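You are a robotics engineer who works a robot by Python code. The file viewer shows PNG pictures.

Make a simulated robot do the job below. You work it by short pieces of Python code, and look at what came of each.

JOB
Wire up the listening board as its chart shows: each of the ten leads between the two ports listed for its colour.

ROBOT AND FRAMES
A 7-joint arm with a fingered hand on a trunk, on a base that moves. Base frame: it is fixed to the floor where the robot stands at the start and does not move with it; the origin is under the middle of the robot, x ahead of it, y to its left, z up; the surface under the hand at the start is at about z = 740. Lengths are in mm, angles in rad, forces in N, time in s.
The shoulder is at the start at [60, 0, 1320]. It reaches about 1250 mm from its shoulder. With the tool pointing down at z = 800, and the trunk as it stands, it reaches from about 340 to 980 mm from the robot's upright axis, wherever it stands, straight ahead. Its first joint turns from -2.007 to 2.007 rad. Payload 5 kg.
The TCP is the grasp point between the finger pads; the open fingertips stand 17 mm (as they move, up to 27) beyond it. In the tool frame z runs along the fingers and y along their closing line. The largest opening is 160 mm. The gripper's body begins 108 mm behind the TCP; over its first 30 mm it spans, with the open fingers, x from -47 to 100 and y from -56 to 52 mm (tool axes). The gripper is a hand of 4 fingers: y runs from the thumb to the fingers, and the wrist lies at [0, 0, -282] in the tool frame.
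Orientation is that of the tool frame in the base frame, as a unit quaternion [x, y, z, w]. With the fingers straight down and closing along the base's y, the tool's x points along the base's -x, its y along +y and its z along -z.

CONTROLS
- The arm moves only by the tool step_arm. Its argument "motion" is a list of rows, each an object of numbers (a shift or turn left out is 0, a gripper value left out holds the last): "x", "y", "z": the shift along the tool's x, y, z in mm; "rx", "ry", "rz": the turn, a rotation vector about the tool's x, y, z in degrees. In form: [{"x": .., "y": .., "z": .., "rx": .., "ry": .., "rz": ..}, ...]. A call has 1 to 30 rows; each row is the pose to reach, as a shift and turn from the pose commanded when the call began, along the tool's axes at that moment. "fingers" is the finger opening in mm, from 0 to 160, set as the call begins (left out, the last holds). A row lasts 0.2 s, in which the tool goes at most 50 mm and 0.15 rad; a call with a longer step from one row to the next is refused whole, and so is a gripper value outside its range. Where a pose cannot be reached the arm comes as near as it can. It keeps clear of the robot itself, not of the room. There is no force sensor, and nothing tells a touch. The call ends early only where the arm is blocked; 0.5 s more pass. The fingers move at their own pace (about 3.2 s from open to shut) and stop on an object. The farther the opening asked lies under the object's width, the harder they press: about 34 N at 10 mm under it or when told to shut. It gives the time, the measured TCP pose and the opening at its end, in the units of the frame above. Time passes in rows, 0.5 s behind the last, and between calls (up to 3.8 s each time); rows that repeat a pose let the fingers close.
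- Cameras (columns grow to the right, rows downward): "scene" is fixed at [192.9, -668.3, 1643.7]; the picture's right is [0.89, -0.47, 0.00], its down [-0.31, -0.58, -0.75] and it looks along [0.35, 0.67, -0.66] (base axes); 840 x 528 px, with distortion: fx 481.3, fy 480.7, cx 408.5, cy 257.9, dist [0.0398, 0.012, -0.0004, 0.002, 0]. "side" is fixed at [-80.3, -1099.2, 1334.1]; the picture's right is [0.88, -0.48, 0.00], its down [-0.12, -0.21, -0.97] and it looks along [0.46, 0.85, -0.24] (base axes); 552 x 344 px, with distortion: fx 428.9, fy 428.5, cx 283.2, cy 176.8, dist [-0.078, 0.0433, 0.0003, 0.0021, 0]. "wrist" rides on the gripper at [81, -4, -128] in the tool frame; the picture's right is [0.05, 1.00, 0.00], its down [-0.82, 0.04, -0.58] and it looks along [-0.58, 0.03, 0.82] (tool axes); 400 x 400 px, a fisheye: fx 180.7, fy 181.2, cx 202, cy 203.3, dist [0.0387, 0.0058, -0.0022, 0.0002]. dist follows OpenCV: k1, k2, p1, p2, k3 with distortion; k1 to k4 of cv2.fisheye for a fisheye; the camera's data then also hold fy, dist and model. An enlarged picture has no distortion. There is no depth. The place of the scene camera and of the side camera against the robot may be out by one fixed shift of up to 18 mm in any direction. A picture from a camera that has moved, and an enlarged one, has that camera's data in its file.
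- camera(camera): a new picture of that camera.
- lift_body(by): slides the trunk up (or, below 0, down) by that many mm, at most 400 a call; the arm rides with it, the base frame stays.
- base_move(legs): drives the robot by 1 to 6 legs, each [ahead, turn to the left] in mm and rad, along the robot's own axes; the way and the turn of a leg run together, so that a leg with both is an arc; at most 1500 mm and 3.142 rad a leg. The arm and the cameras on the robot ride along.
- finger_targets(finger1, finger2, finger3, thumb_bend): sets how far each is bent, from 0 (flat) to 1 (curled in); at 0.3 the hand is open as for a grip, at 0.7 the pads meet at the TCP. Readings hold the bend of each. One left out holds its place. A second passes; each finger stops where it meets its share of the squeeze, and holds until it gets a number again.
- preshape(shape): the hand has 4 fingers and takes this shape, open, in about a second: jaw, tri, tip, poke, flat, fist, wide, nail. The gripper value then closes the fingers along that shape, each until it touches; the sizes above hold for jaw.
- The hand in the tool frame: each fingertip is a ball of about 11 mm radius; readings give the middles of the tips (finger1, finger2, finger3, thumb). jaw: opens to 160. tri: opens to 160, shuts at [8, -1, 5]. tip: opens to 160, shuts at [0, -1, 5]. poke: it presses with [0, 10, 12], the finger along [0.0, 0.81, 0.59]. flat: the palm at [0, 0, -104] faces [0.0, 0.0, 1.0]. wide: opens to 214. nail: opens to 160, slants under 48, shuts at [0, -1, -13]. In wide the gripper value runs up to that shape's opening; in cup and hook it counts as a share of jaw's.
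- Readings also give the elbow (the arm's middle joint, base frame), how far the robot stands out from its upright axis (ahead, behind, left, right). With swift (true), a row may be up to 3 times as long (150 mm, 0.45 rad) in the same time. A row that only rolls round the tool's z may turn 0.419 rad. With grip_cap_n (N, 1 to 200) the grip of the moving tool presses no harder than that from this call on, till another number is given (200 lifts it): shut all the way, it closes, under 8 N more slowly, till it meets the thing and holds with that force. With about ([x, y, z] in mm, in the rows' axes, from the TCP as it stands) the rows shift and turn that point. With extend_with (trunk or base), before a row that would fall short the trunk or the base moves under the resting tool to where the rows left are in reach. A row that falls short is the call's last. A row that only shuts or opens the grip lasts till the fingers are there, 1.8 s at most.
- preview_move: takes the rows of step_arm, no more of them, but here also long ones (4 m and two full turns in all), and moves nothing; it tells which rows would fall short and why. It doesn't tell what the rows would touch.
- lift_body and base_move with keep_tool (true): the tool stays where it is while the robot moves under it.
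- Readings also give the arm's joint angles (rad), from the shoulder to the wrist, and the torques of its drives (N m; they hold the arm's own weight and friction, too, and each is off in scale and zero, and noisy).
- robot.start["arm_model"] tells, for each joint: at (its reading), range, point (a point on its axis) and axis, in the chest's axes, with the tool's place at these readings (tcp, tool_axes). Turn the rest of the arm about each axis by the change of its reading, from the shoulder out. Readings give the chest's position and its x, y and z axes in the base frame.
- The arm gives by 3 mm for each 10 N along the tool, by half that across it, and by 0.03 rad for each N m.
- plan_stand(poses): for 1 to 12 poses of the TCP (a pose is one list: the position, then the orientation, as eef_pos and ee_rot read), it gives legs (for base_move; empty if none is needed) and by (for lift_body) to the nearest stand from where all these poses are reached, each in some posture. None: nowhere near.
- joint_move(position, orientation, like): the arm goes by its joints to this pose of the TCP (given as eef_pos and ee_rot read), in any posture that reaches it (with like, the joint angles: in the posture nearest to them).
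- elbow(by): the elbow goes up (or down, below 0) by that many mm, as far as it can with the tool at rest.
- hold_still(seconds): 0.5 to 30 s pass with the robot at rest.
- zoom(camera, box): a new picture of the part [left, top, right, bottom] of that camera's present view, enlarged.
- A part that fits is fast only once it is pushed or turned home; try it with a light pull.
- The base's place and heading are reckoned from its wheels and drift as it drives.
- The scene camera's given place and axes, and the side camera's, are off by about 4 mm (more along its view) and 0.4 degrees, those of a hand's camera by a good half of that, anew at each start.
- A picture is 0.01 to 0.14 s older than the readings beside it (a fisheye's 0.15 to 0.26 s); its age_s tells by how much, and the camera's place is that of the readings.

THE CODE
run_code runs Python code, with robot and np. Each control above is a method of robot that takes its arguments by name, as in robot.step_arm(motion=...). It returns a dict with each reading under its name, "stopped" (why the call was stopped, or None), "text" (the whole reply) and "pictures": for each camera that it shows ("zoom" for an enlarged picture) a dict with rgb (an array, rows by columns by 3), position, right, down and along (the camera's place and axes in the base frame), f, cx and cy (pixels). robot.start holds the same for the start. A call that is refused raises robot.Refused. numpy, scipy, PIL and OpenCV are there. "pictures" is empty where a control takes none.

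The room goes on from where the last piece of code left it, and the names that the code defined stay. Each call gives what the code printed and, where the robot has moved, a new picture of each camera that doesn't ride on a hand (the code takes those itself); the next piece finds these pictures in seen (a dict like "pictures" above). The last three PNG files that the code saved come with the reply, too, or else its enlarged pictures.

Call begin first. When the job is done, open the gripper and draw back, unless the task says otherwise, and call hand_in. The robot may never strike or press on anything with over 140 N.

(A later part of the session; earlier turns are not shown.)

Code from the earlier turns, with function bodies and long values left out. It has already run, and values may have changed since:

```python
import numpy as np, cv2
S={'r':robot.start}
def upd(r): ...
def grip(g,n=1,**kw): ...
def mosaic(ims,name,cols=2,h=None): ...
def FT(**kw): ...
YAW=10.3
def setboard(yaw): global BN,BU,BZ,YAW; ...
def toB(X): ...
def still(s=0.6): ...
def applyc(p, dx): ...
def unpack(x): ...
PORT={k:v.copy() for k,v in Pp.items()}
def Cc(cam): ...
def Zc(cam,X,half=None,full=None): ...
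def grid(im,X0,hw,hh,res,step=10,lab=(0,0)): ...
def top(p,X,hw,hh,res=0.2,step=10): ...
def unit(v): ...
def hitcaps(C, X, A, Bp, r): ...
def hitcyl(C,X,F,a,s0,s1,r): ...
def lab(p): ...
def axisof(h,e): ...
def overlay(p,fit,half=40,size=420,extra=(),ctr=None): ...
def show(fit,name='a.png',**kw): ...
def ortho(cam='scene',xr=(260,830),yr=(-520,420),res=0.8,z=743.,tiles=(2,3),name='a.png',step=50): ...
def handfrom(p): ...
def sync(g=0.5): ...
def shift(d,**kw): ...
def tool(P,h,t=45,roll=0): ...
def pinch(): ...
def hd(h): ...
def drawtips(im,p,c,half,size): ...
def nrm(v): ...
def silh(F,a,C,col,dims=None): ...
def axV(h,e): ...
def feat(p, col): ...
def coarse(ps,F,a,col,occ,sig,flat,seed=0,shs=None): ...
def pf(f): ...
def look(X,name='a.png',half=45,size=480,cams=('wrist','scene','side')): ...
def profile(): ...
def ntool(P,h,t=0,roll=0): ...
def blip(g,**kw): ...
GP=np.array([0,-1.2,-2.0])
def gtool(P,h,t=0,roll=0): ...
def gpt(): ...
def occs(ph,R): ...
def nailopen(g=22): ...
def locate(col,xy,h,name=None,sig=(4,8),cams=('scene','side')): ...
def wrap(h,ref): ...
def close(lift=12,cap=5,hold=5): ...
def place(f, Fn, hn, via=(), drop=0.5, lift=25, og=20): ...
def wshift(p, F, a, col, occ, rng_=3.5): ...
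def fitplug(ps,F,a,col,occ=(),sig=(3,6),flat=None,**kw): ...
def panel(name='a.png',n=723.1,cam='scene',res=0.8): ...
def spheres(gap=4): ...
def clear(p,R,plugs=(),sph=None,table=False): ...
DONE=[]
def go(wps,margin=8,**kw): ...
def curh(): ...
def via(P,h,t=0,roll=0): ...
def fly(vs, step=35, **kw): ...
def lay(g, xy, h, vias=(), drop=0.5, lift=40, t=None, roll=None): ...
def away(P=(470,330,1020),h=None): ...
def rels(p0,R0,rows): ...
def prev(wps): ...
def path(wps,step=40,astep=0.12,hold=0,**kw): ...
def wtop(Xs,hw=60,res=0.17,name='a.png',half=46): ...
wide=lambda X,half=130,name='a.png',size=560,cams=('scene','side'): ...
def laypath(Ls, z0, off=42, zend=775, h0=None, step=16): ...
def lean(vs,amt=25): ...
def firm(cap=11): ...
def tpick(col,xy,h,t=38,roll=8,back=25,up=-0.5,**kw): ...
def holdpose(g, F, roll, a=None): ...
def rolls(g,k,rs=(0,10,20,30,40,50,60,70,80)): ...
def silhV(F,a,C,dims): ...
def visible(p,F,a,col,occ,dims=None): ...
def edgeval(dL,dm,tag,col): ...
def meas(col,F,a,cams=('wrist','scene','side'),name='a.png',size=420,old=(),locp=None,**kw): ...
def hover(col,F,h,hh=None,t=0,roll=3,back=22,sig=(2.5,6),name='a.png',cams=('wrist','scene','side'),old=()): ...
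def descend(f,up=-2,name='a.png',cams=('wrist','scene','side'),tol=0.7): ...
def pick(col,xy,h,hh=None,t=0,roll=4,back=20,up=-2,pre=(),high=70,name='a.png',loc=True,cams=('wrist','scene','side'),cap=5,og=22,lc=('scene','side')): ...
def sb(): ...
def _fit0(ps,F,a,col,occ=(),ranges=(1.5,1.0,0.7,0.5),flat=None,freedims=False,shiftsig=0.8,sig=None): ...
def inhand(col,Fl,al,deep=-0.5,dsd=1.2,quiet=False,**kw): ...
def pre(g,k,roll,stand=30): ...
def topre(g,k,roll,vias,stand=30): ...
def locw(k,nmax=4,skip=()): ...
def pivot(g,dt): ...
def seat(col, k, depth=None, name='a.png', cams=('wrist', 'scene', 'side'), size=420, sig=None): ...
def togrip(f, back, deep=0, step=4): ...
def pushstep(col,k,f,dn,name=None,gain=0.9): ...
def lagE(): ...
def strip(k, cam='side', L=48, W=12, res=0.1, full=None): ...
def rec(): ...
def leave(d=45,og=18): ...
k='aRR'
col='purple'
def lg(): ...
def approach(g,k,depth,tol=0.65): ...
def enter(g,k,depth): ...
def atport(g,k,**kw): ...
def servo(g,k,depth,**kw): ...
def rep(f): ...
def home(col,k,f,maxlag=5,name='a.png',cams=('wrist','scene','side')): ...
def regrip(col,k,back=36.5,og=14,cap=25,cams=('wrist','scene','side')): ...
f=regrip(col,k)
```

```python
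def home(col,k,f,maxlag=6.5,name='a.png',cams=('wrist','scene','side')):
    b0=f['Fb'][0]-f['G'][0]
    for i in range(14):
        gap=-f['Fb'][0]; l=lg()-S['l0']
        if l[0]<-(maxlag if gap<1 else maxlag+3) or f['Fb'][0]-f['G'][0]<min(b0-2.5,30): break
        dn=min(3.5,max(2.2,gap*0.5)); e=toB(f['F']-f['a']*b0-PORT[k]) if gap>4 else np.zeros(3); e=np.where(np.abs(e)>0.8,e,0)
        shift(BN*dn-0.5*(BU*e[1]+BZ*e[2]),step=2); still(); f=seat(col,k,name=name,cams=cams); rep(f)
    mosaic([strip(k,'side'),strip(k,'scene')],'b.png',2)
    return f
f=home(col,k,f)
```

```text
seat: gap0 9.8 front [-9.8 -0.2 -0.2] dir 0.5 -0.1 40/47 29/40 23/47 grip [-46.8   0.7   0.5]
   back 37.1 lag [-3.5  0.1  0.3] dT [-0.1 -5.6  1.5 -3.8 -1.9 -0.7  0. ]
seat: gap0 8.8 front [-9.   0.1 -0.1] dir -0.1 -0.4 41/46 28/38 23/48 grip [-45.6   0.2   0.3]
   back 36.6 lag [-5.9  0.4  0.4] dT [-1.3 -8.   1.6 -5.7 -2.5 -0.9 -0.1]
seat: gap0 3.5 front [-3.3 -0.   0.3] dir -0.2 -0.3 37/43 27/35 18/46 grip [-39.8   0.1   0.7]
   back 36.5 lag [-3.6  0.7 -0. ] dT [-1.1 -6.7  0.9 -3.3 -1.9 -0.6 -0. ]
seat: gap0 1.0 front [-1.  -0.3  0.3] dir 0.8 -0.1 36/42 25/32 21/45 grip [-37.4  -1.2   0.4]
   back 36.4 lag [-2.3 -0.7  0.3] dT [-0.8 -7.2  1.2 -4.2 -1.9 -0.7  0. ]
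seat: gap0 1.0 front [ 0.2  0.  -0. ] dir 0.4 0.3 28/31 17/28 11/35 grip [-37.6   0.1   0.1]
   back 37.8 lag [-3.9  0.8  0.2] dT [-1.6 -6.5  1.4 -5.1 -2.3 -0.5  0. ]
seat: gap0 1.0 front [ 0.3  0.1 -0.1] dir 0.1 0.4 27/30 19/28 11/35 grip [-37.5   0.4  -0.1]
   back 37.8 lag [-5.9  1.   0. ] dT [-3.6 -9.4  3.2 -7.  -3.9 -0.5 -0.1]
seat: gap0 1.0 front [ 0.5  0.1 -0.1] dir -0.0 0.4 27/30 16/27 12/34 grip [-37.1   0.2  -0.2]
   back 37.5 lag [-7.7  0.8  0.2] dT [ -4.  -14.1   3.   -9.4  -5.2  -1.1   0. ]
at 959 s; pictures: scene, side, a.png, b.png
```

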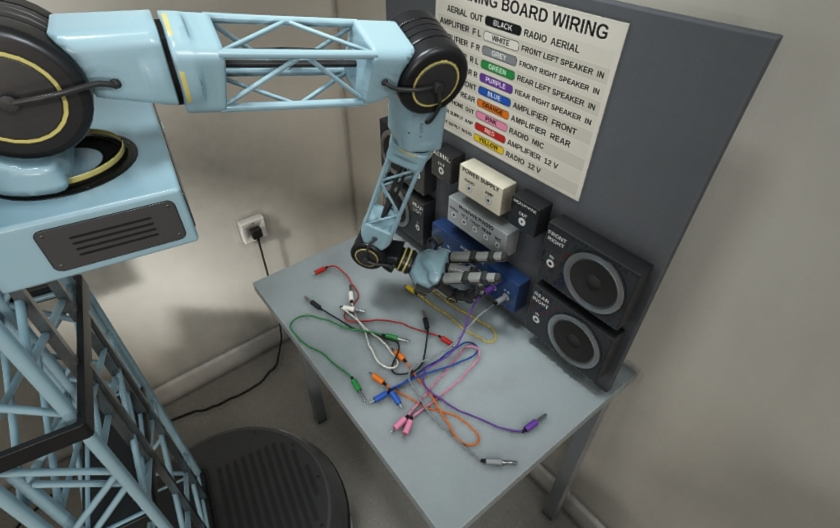

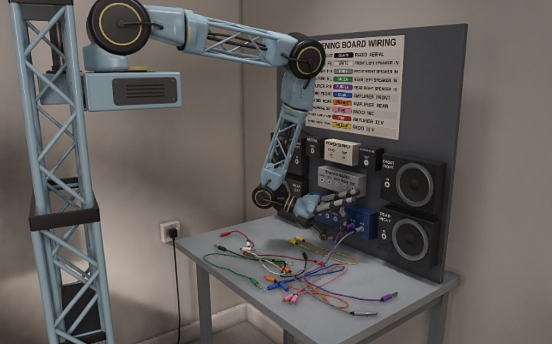

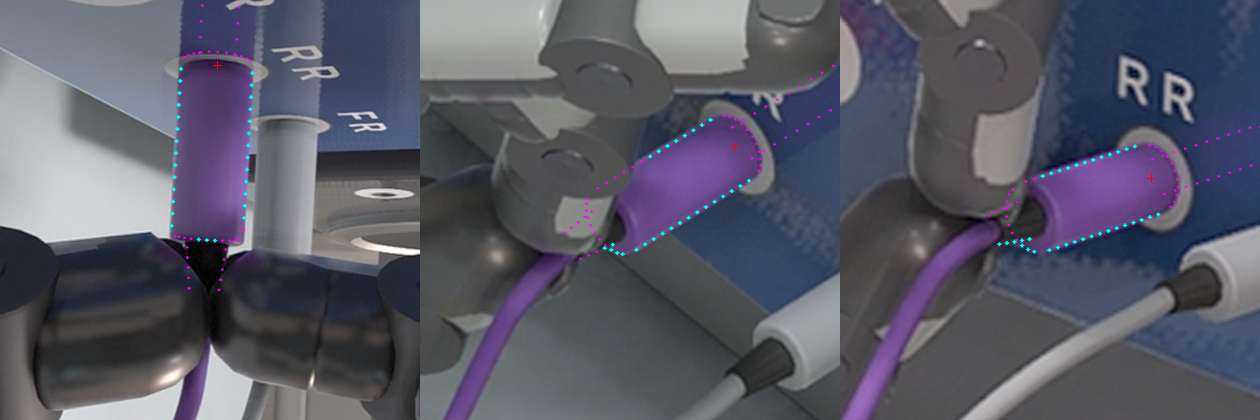

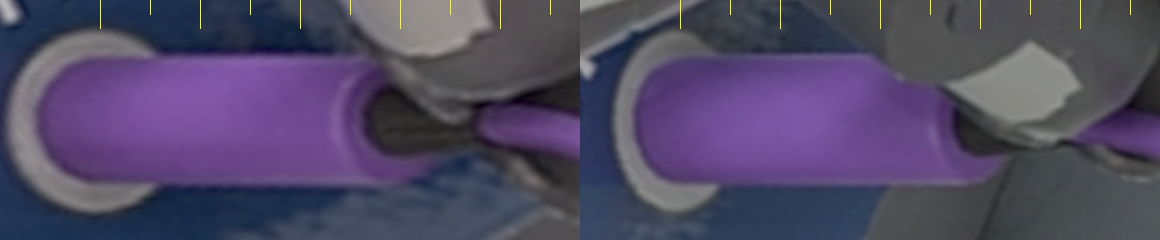

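```python
def release(k,d=45):
    l=lg()-S['l0']; shift(BN*min(0,l[0]+2.0),step=2); grip(0,1,grip_cap_n=3); grip(16,1,grip_cap_n=200); shift(-BN*2,step=2)
    if k not in DONE: DONE.append(k)
    leave(d)
def check(ks,name='b.png'):
    mosaic([strip(k,c,res=0.14) for k in ks for c in ('side','scene')],name,4 if len(ks)>1 else 2)
release(k); p=gpt(); fly([via(p+[-60,20,90],YAW,25,50),via((480,150,1000),0,10,0)],step=30); still(); sync(1)
check(DONE); ortho(name='a.png')
```

```text
at 971 s; pictures: scene, side, b.png, a.png
```

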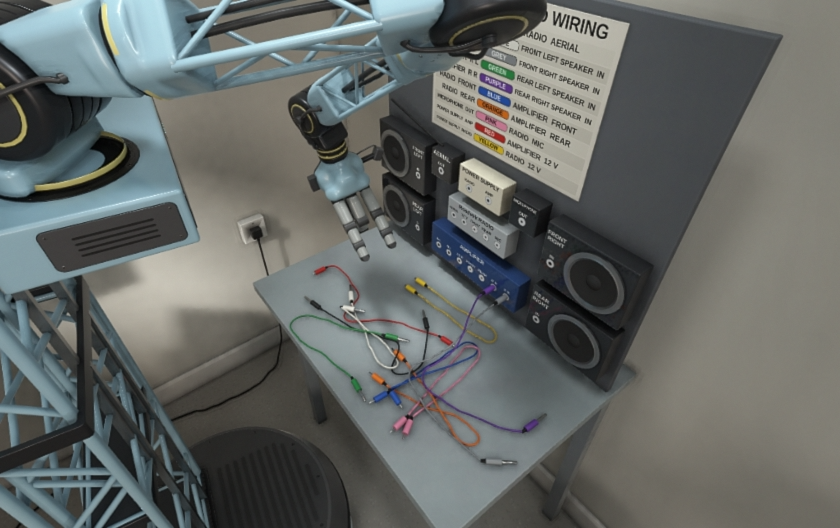

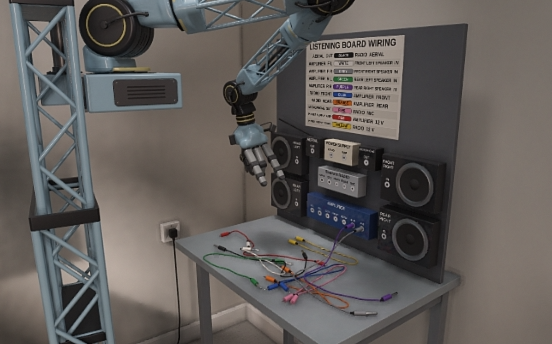

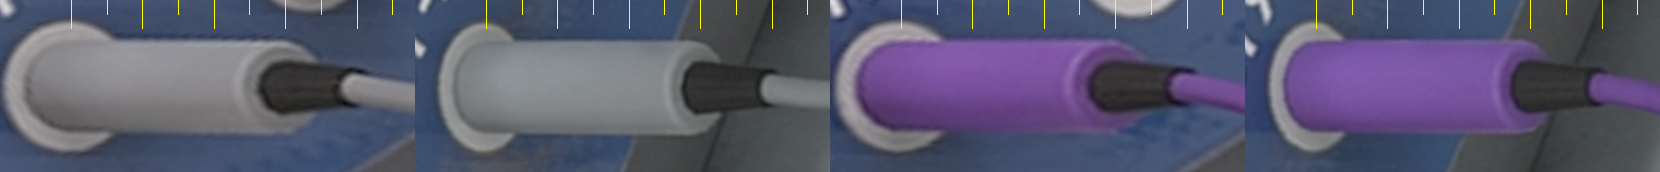

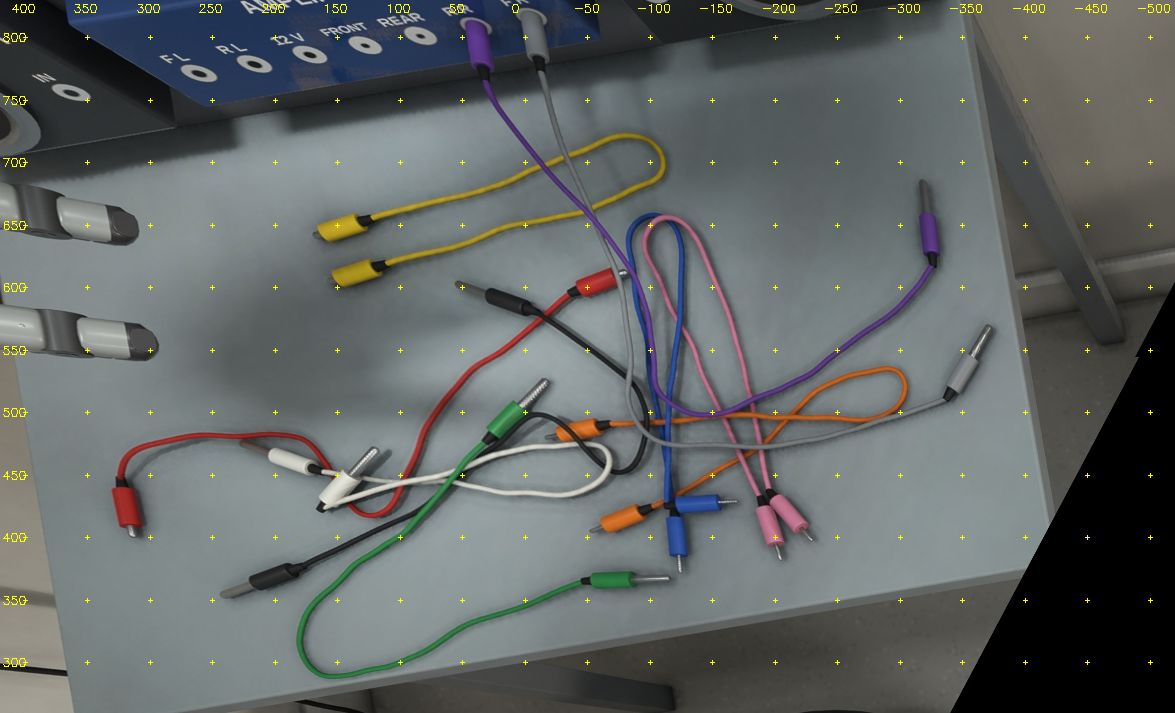

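```python
k='RRs'
g=tpick('purple',(659,-322),8,back=25,roll=7,pre=[via((520,-150,980),5,30,7),via((600,-320,870),8,38,7)])
rolls(g,k,(20,25,30,35,40))
```

```text
purple F [ 655.4 -322.8  746.1] h 7.3 e 0.0 q ['62/79', '68/78'] sh [] sd [0.2 0.1 0.1 0.3 0.2]
purple F [ 655.4 -322.8  746.1] h 7.3 e 0.0 q ['65/83', '62/79', '67/78'] sh [-0.3  1.1 -0.4] sd [0.2 0.1 0.1 0.2 0.2]
descend  [-1.8 -0.5  0.3] 72/81 [0.5 0.4 0.5] 77/83
t 983.9 [0.08, 0.74, 0.1, 0.59] [[118, -10], [12, -11], [114, -8], [-17, -14]]
inhand: back 24.3 deep -0.3 lat -0.4 tilt 36.5 yaw -0.4 q 55/61 16/16 0/0 F [ 655.5 -321.6  758.7]
t 987.0 [0.03, 0.74, 0.01, 0.59] [[123, -13], [12, -11], [125, -15], [-17, -14]]
inhand: back 24.3 deep -0.2 lat -0.4 tilt 36.5 yaw -0.3 q 55/62 16/16 0/0 F [ 655.5 -321.7  758.8]
20: -1.1 f1 | -1.1 f1 | vis [6, 16]
25: -1.1 f1 | -1.1 f1 | vis [7, 23]
30: -1.1 f1 | -1.1 f1 | vis [12, 35]
35: -0.3 f1 | -0.3 f1 | vis [19, 51]
40: -0.5 thumb | 4.2 f1 | vis [18, 59]
at 988 s; pictures: scene, side, a.png
```

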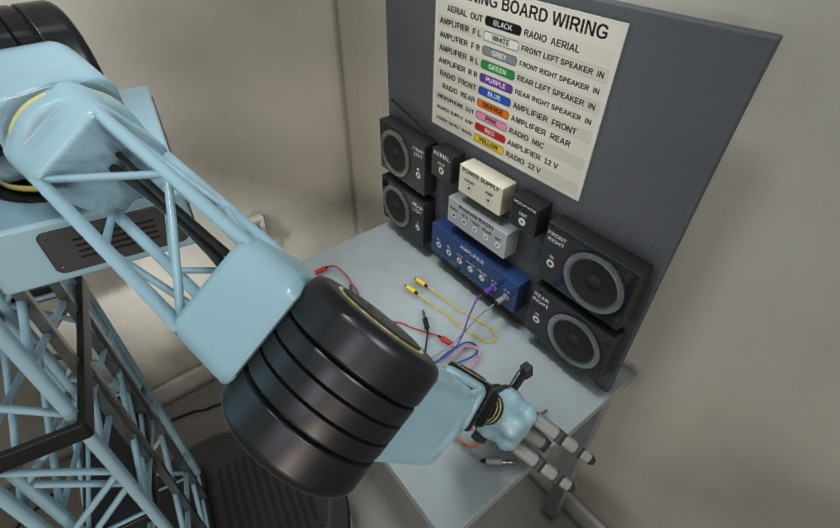

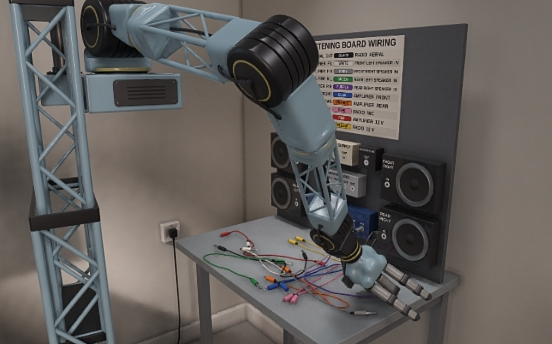

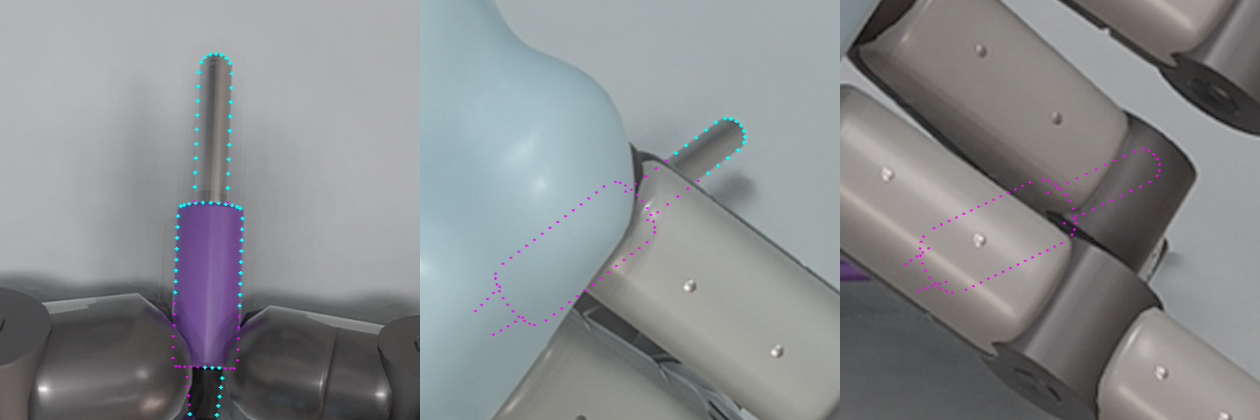

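```python
T=g['tilt']
topre(g,k,34,[via((635,-310,800),YAW,T,20),via((630,-230,850),YAW,T,34)],stand=20)
print(S['r']['elbow'],S['r']['joint angles'])
g=atport(g,k,sig=(1.5,5))
```

```text
[398.0, -364.6, 1384.1] [0.873, 1.621, 0.637, 1.953, 0.161, -1.21, -0.07]
tip [-19.6   1.6   0.5] front [-49.3   1.7   0.9] dir u -0.3 z -0.6 | back 24.3 deep 0.4 lat -0.3 tilt 36.9 yaw -0.6 q 53/60 13/16 32/38 ['RRs', 0.01]
at 992 s; pictures: scene, side, a.png
```

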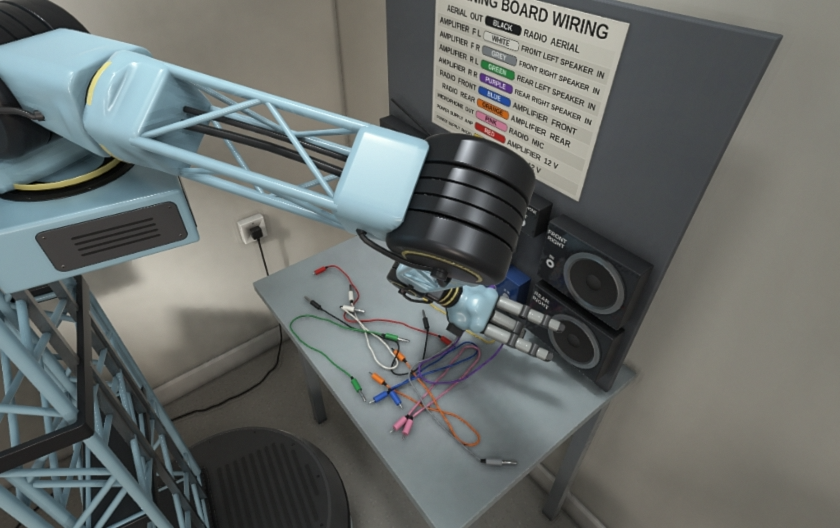

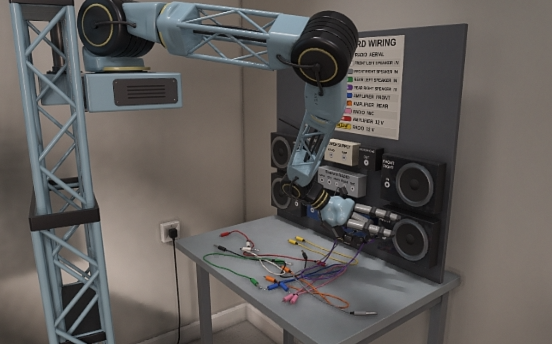

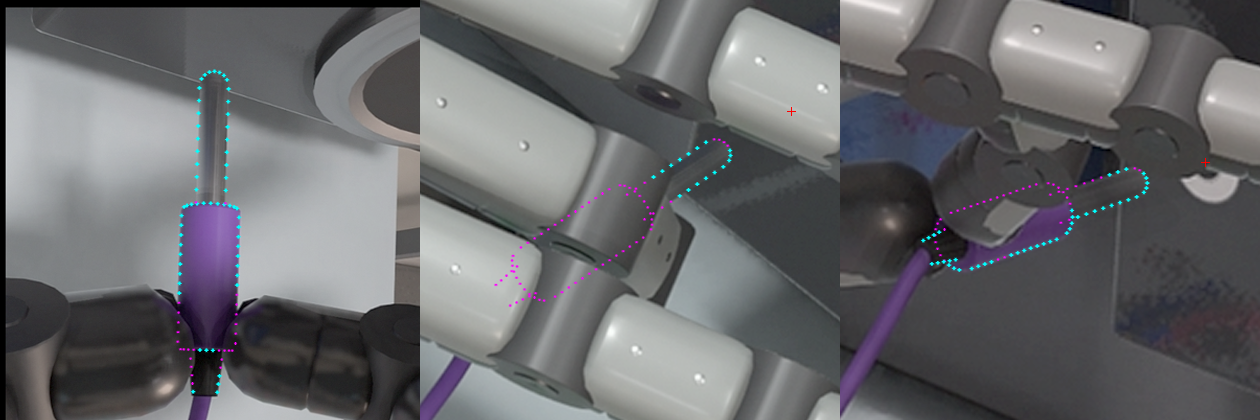

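```python
g=approach(g,k,10)
```

```text
tip [-4.4  1.6  0.5] front [-34.1   1.4   0.5] dir u 0.3 z 0.1 | back 24.2 deep 0.7 lat -0.3 tilt 36.9 yaw -0.6 q 52/59 13/14 28/37 []
tip [-2.3 -0.7  0.1] front [-32.   -0.5   0.1] dir u -0.3 z 0.1 | back 24.3 deep 0.6 lat -0.3 tilt 36.9 yaw -0.6 q 53/60 13/16 31/42 []
tip [-1.4  0.6 -0.3] front [-31.1   0.5  -0.3] dir u 0.2 z -0.1 | back 24.5 deep -0.3 lat -0.4 tilt 37.0 yaw -0.6 q 54/60 17/17 39/47 []
tip [-2.2 -0.4  0.7] front [-31.9  -0.6   0.7] dir u 0.4 z 0.1 | back 24.4 deep -0.1 lat -0.3 tilt 36.8 yaw -0.6 q 52/60 17/18 37/44 []
tip [-2.4  0.3 -0.4] front [-32.1   0.5  -0.5] dir u -0.3 z 0.1 | back 24.5 deep -0.3 lat -0.4 tilt 36.9 yaw -0.6 q 52/59 12/16 37/46 []
lag [ 0.4 -2.7 -0.3]
tip [10.5  0.  -0.4] front [-19.2  -0.5  -0.7] dir u 1.1 z 0.5 | back 24.5 deep -0.2 lat -0.4 tilt 35.8 yaw -1.4 q 46/47 4/6 23/31 []
at 1001 s; pictures: scene, side, a.png
```

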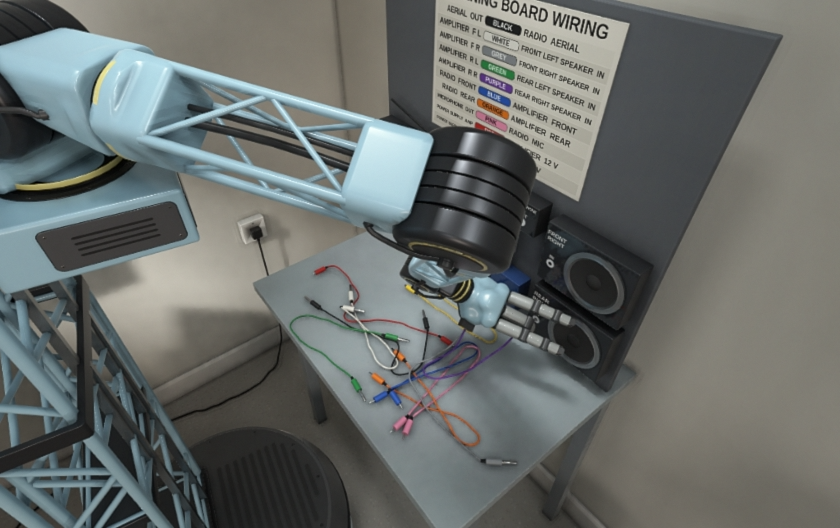

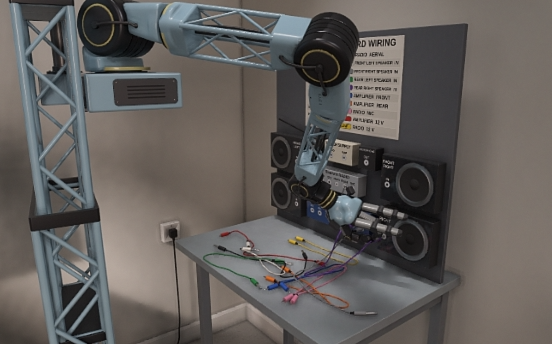

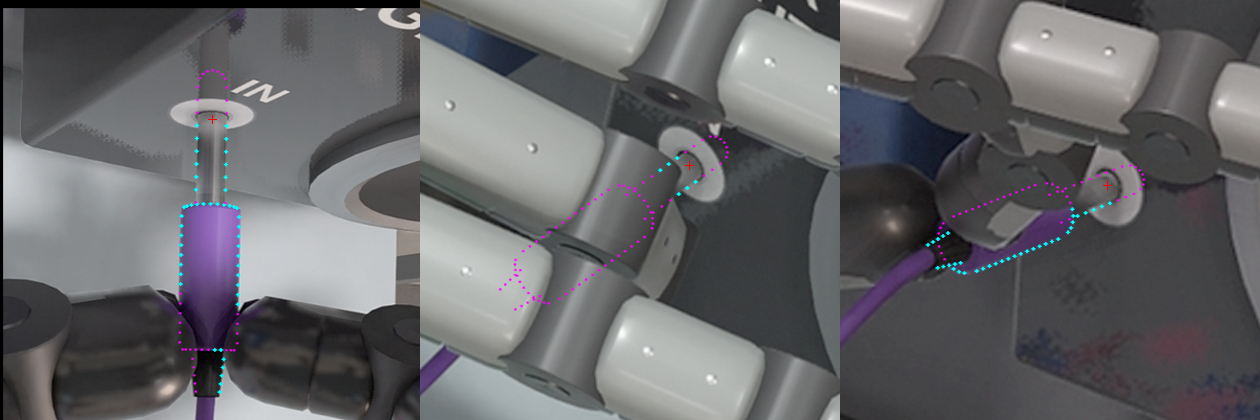

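```python
def deeper(d=6):
    grip(0,2,grip_cap_n=30); FT(finger1=0,finger3=0); shift(BN*d,step=2); still()
deeper(6); f=regrip(col,k)
assert 34<f['Fb'][0]-f['G'][0]<39 and np.abs(f['G'][1:]).max()<2
f=home(col,k,f)
```

```text
seat: gap0 13.8 front [-14.   -0.2  -1.1] dir 0.9 0.7 53/59 0/0 28/38 grip [-37.5  -0.7  -0.2]
seat: gap0 14.5 front [-14.5  -0.4  -0.9] dir 1.0 0.9 51/68 5/9 25/33 grip [-50.1  -1.4  -0.8]
seat: gap0 13.2 front [-13.8  -0.1  -1.1] dir 1.0 0.8 47/68 6/8 27/36 grip [-50.2  -0.3   0.4]
t 1012.5 [0.0, 0.75, 0.01, 0.86] [[126, -15], [9, -12], [126, -15], [-14, -14]]
seat: gap0 13.2 front [-13.7  -0.3  -1. ] dir 1.4 0.7 45/53 12/15 30/37 grip [-50.4  -0.1   0.5]
   back 36.7 lag [-0.3  0.2  0. ] dT [ 0.6 -1.  -0.7 -1.  -0.2 -0.2  0.1]
seat: gap0 11.8 front [-12.3  -0.1  -1.1] dir 0.6 1.3 40/49 11/13 28/36 grip [-49.1   0.9   0.4]
   back 36.9 lag [-1.6  1.2 -0.9] dT [-1.3 -1.6  1.  -1.2 -0.8 -0.1  0.1]
seat: gap0 9.5 front [-10.   -0.1  -0.5] dir 0.3 -0.2 44/51 9/10 26/34 grip [-46.7   0.9   1.8]
   back 36.7 lag [-3.8  0.4 -0.1] dT [-1.6 -3.5  3.2 -1.5 -1.5 -0.   0.3]
seat: gap0 9.0 front [-9.1 -0.2 -0.4] dir -0.1 0.2 42/52 10/12 26/33 grip [-45.7   0.9   1.3]
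   back 36.6 lag [-5.5  0.8 -1.3] dT [-3.3 -3.7  5.6 -4.  -2.5  0.1  0.1]
seat: gap0 3.8 front [-4.2  0.  -0.6] dir 0.3 -0.1 40/48 8/8 26/32 grip [-40.8   0.8   1.3]
   back 36.6 lag [-4.4 -0.1 -0.5] dT [-1.1 -3.5  4.5 -3.5 -1.9 -0.   0.2]
seat: gap0 2.8 front [-3.1 -0.1 -0.5] dir 0.2 0.0 39/49 7/7 24/32 grip [-39.8   0.8   1.9]
   back 36.7 lag [-6.   0.  -0.3] dT [-1.7 -6.1  6.1 -5.7 -2.3 -0.5  0.2]
seat: gap0 1.0 front [-0.5  0.1 -0.6] dir 0.5 -1.4 26/32 0/0 19/22 grip [-38.5   0.8   2. ]
   back 37.9 lag [-4.6  0.1 -0.5] dT [-2.1 -5.1  3.8 -3.7 -2.1 -0.2  0.3]
seat: gap0 -1.0 front [ 1.   0.  -0.5] dir 0.4 -1.0 26/35 0/0 18/21 grip [-36.8   1.1   2.1]
   back 37.9 lag [-6.1  0.4 -0.6] dT [-3.2 -6.   6.1 -4.3 -2.9  0.1  0.1]
seat: gap0 -1.0 front [ 1.1 -0.4 -0.3] dir -0.8 -0.3 26/35 0/0 19/21 grip [-36.6   1.1   1.9]
   back 37.7 lag [-8.2  0.3 -0.7] dT [-4.  -8.   8.2 -6.5 -4.   0.   0.2]
at 1023 s; pictures: scene, side, a.png, b.png
```

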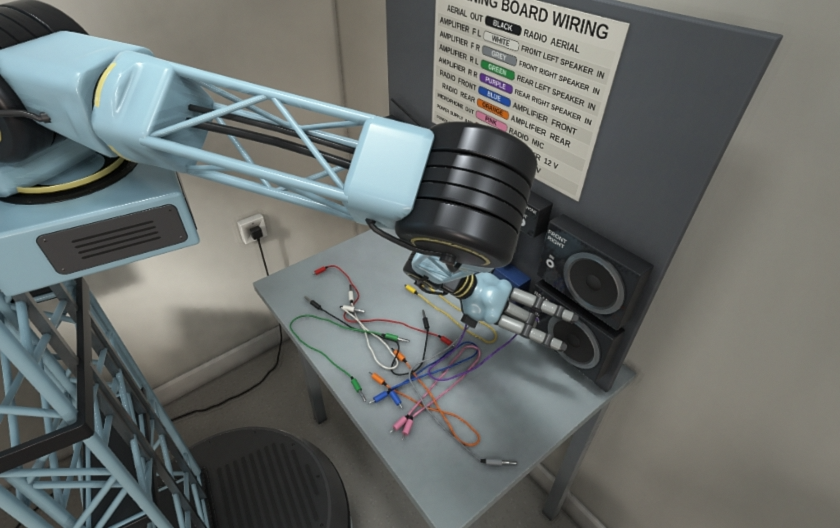

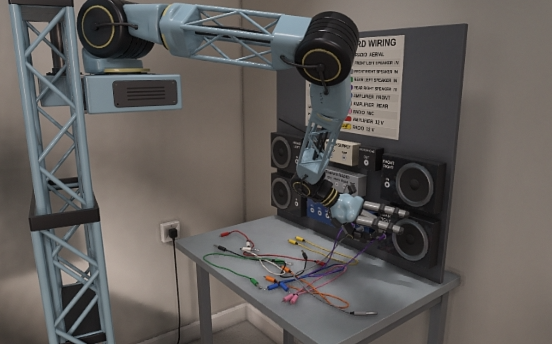

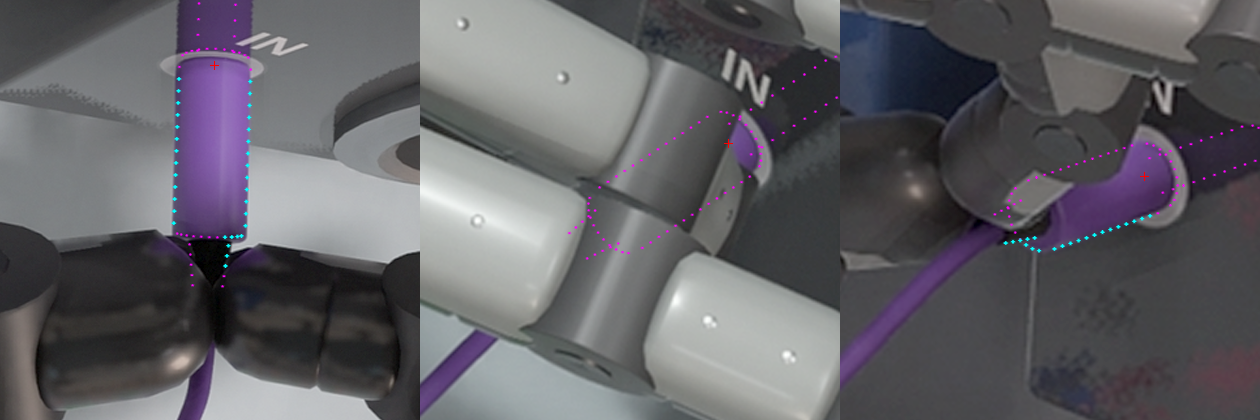

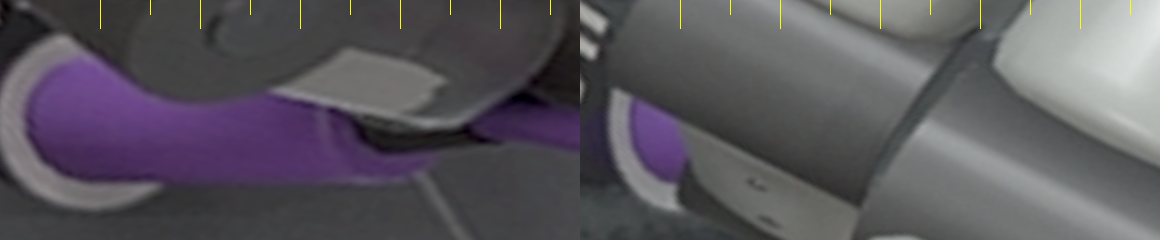

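```python
release(k); p=gpt(); fly([via(p+[-60,20,70],YAW,25,25),via((480,150,1000),0,10,0)],step=30); still(); sync(1)
check(DONE); ortho(name='a.png'); print(S['r']['elbow'])
```

```text
[467.2, -290.8, 1415.8]
at 1034 s; pictures: scene, side, b.png, a.png
```

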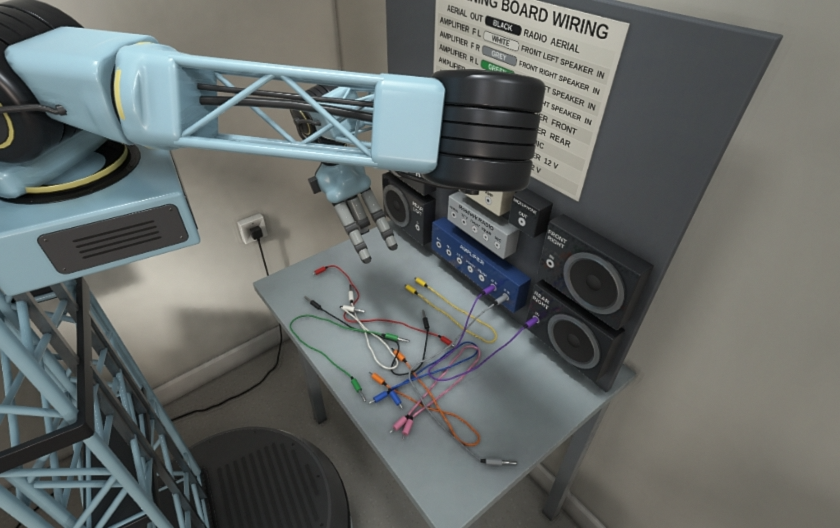

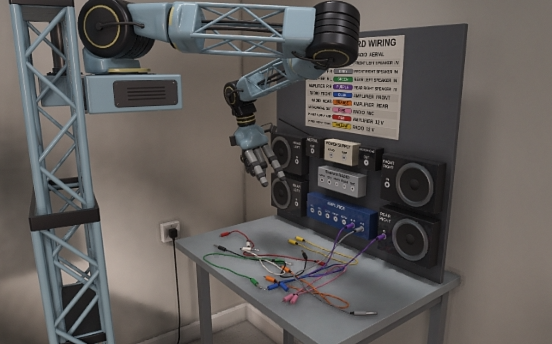

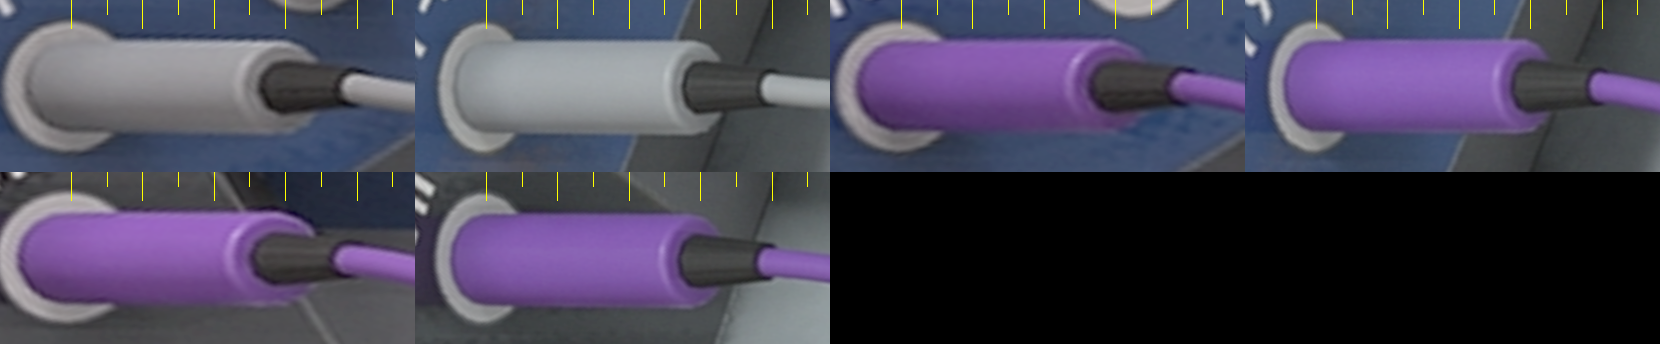

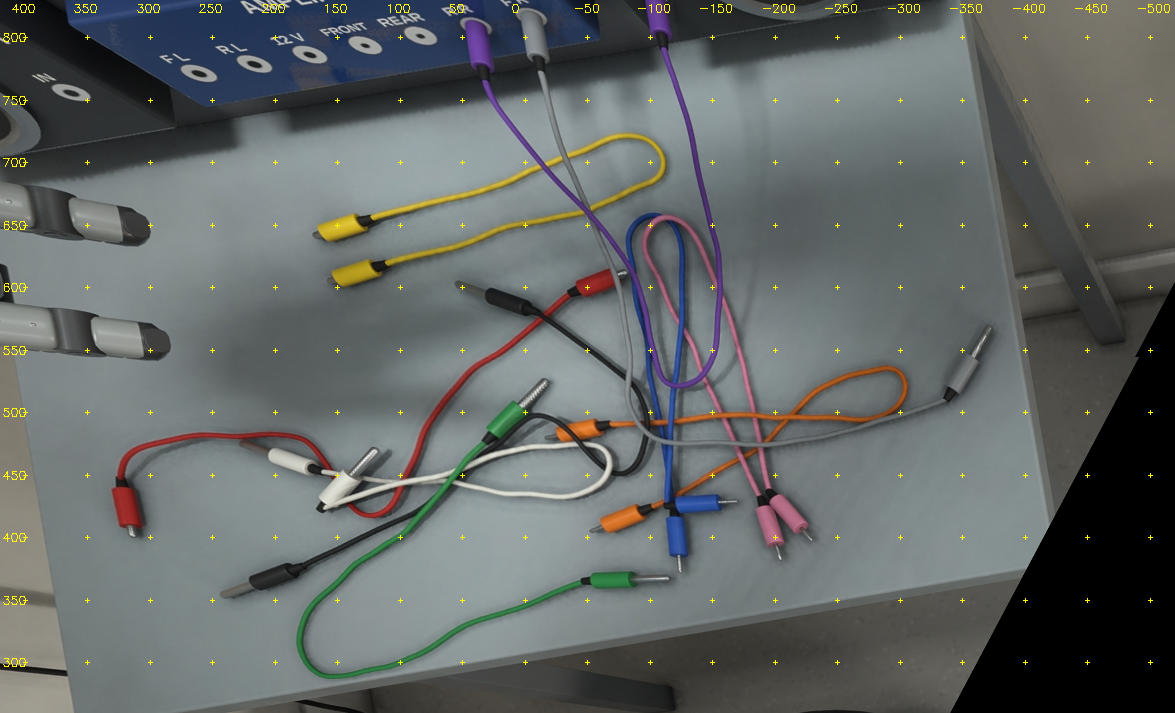

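```python
k='FRs'; col='grey'
r=upd(robot.elbow(by=200)); still(); sync(1)
f=locate(col,(541,-354),-32,name='b.png'); pf(f)
g=tpick(col,f['F'][:2],f['h'],back=25,roll=7,t=39,pre=[via((520,-150,980),-10,30,7),via((500,-320,870),-32,38,7)])
rolls(g,k,(50,60,70,80,90))
```

```text
grey F [ 543.3 -358.3  746.1] h -30.6 e -0.0 q ['55/84', '44/84'] sh [] sd [0.1 0.1 0.1 0.3 0.2]
grey F [ 543.3 -358.3  746.1] h -30.6 e -0.0 q ['53/84', '47/84'] sh [] sd [0.1 0.1 0.1 0.3 0.2]
grey F [ 543.5 -358.1  746. ] h -31.3 e 0.0 q ['55/82', '50/84', '51/84'] sh [-1.  -0.5 -0.2] sd [0.1 0.1 0.1 0.2 0.1]
descend  [ 2.4  1.1 -0.5] 60/85 [ 0.3 -0.2  0.4] 50/85
t 1049.6 [0.09, 0.74, 0.08, 0.59] [[117, -9], [10, -11], [117, -8], [-17, -14]]
inhand: back 25.3 deep 0.1 lat -0.5 tilt 41.7 yaw -3.5 q 25/53 35/53 18/18 F [ 543.9 -358.9  756.4]
t 1052.7 [0.03, 0.74, 0.08, 0.59] [[123, -14], [10, -11], [116, -7], [-17, -14]]
inhand: back 25.6 deep -0.8 lat -0.5 tilt 39.5 yaw -1.2 q 41/59 37/52 18/18 F [ 543.9 -358.6  755.7]
50: 19.4 f1 | 19.4 f1 | vis [18, 60]
60: 20.5 thumb | 23.2 cam | vis [28, 62]
70: 20.5 thumb | 21.8 cam | vis [61, 62]
80: 20.5 thumb | 22.4 cam | vis [63, 63]
90: 14.7 f1 | 14.7 f1 | vis [64, 62]
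at 1053 s; pictures: scene, side, b.png, a.png
```

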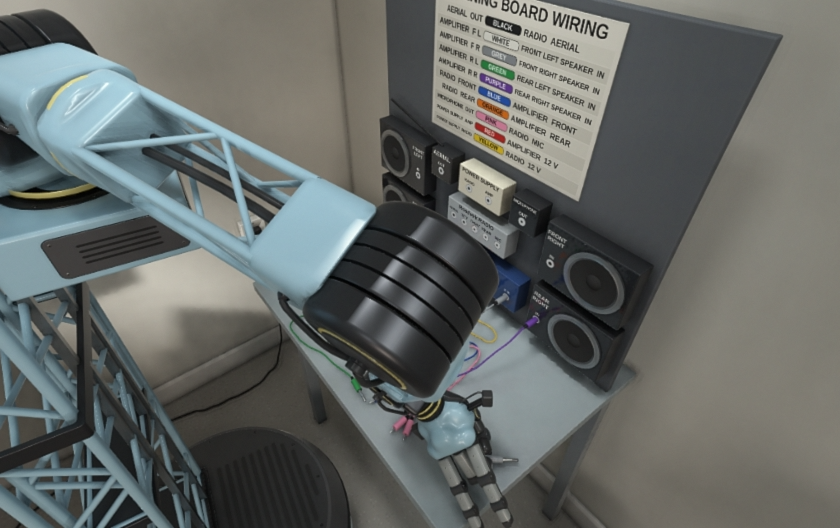

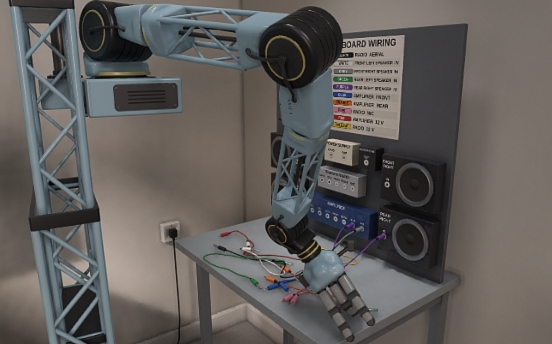

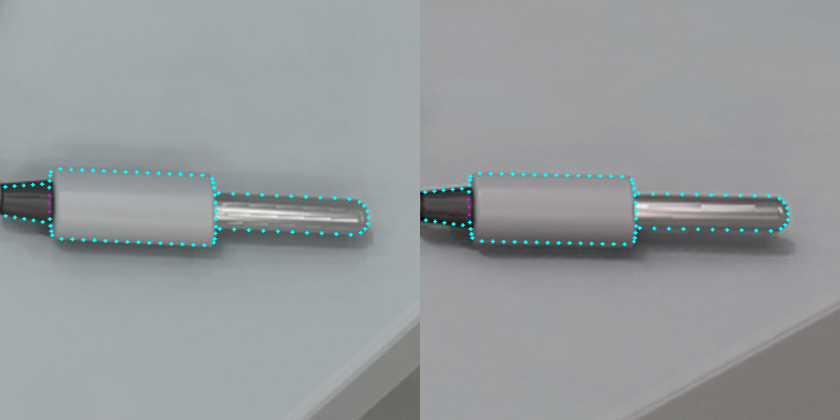

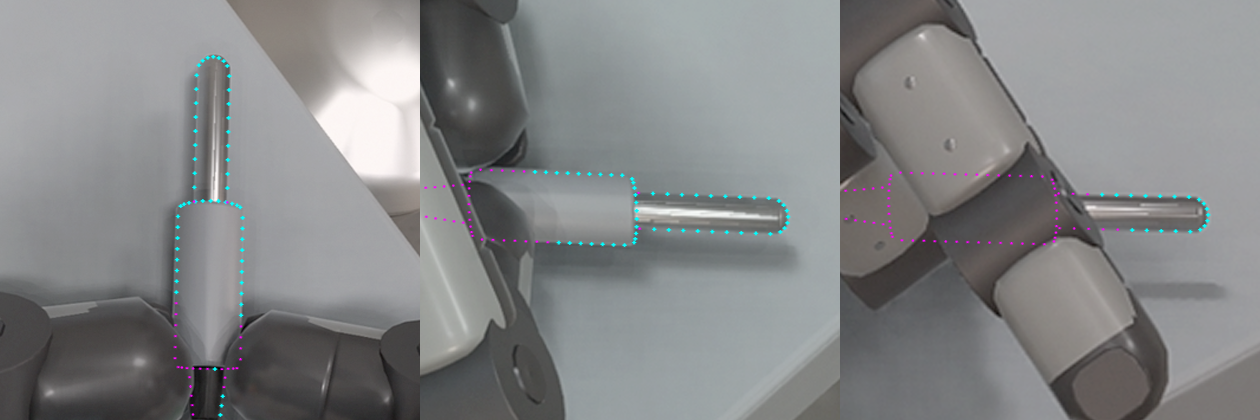

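```python
T=g['tilt']
topre(g,k,75,[via((525,-335,790),-20,T,25),via((535,-290,865),YAW,T,68),via((580,-215,960),YAW,T,75)],stand=20)
print(S['r']['elbow'],S['r']['joint angles'])
g=atport(g,k,sig=(1.5,5))
```

```text
[523.9, -180.3, 1487.2] [0.401, 1.389, 0.353, 2.077, 0.41, -1.803, -0.019]
tip [-17.   -0.3  -2. ] front [-46.7  -1.1  -2.1] dir u 1.5 z 0.4 | back 25.7 deep -1.0 lat -0.7 tilt 38.2 yaw -1.2 q 50/56 50/63 43/61 ['FRs', 0.01]
at 1061 s; pictures: scene, side, a.png
```

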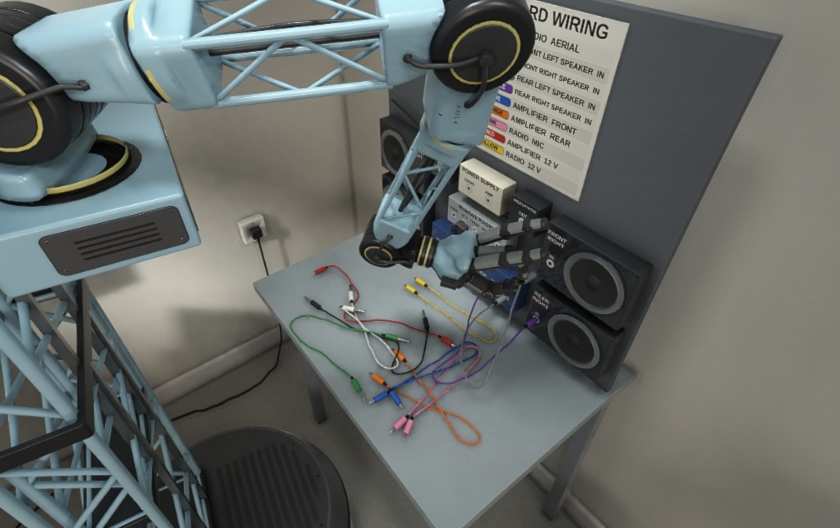

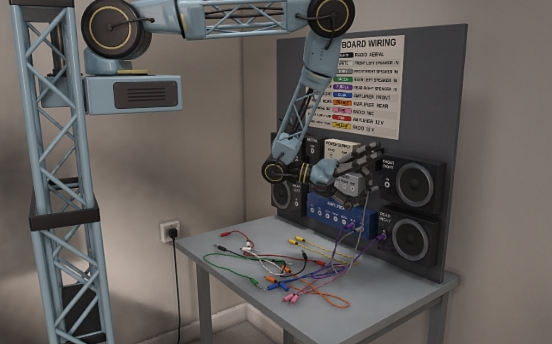

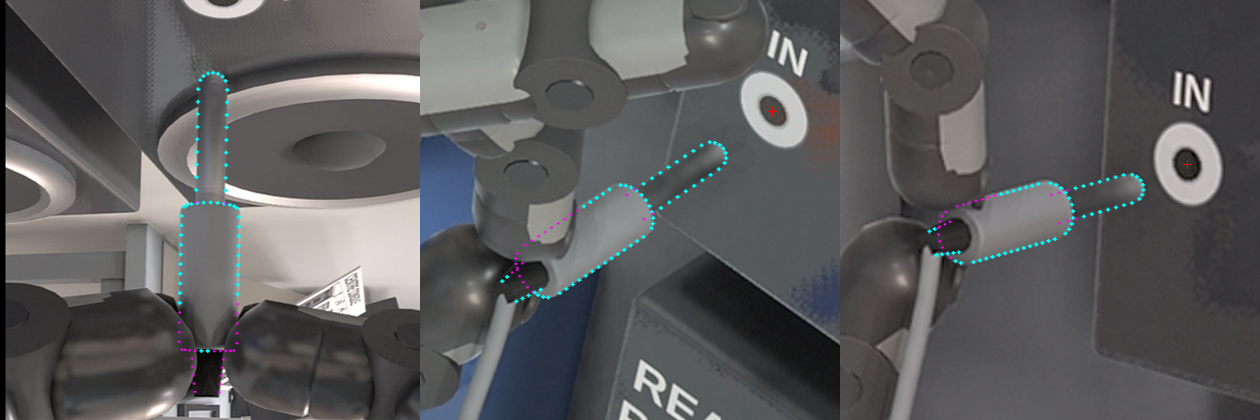

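```python
g=approach(g,k,10)
assert g['tb'][0]>8
deeper(6); f=regrip(col,k)
```

```text
tip [-4.7  0.8 -0.7] front [-34.4   0.7  -0.6] dir u 0.1 z -0.2 | back 25.8 deep -1.6 lat -0.6 tilt 38.2 yaw -1.3 q 39/56 49/65 45/66 []
tip [-1.6  0.4 -1. ] front [-31.3   0.3  -0.9] dir u 0.1 z -0.2 | back 25.6 deep -1.1 lat -0.6 tilt 38.3 yaw -1.3 q 46/57 48/62 50/62 []
tip [-2.  -0.4  0.3] front [-31.7  -0.5   0.2] dir u 0.2 z 0.1 | back 25.5 deep -0.4 lat -0.7 tilt 38.3 yaw -1.4 q 40/56 52/62 48/61 []
lag [-0.3  1.3  0.2]
tip [ 9.8  0.3 -0.1] front [-19.9   0.1   0.4] dir u 0.3 z -1.0 | back 25.9 deep -1.6 lat -0.6 tilt 38.4 yaw -2.5 q 39/45 39/51 34/51 ['mic', 0.0]
seat: gap0 14.8 front [-15.2  -0.8   0. ] dir 1.4 0.3 42/61 39/52 29/59 grip [-40.2   0.7   2.1]
seat: gap0 13.8 front [-14.4  -0.2  -0.2] dir 0.5 0.9 43/65 25/50 31/59 grip [-50.9  -0.1  -1. ]
seat: gap0 14.5 front [-14.5   0.   -0.3] dir 1.2 0.5 46/65 22/50 30/59 grip [-52.1  -0.3  -0.2]
seat: gap0 15.0 front [-15.   -0.8  -0. ] dir 1.3 0.4 51/68 35/50 26/59 grip [-51.   -1.6   0.9]
t 1079.9 [0.04, 0.75, 0.04, 0.85] [[121, -10], [8, -11], [121, -12], [-13, -13]]
seat: gap0 14.8 front [-14.4  -0.4  -0.2] dir 1.3 0.3 34/51 27/51 26/52 grip [-51.8   1.5   0.8]
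   back 37.4 lag [-1.1  1.4  1.2] dT [-0.8 -0.6  0.3 -1.4 -0.1  0.  -0.1]
at 1080 s; pictures: scene, side, a.png
```

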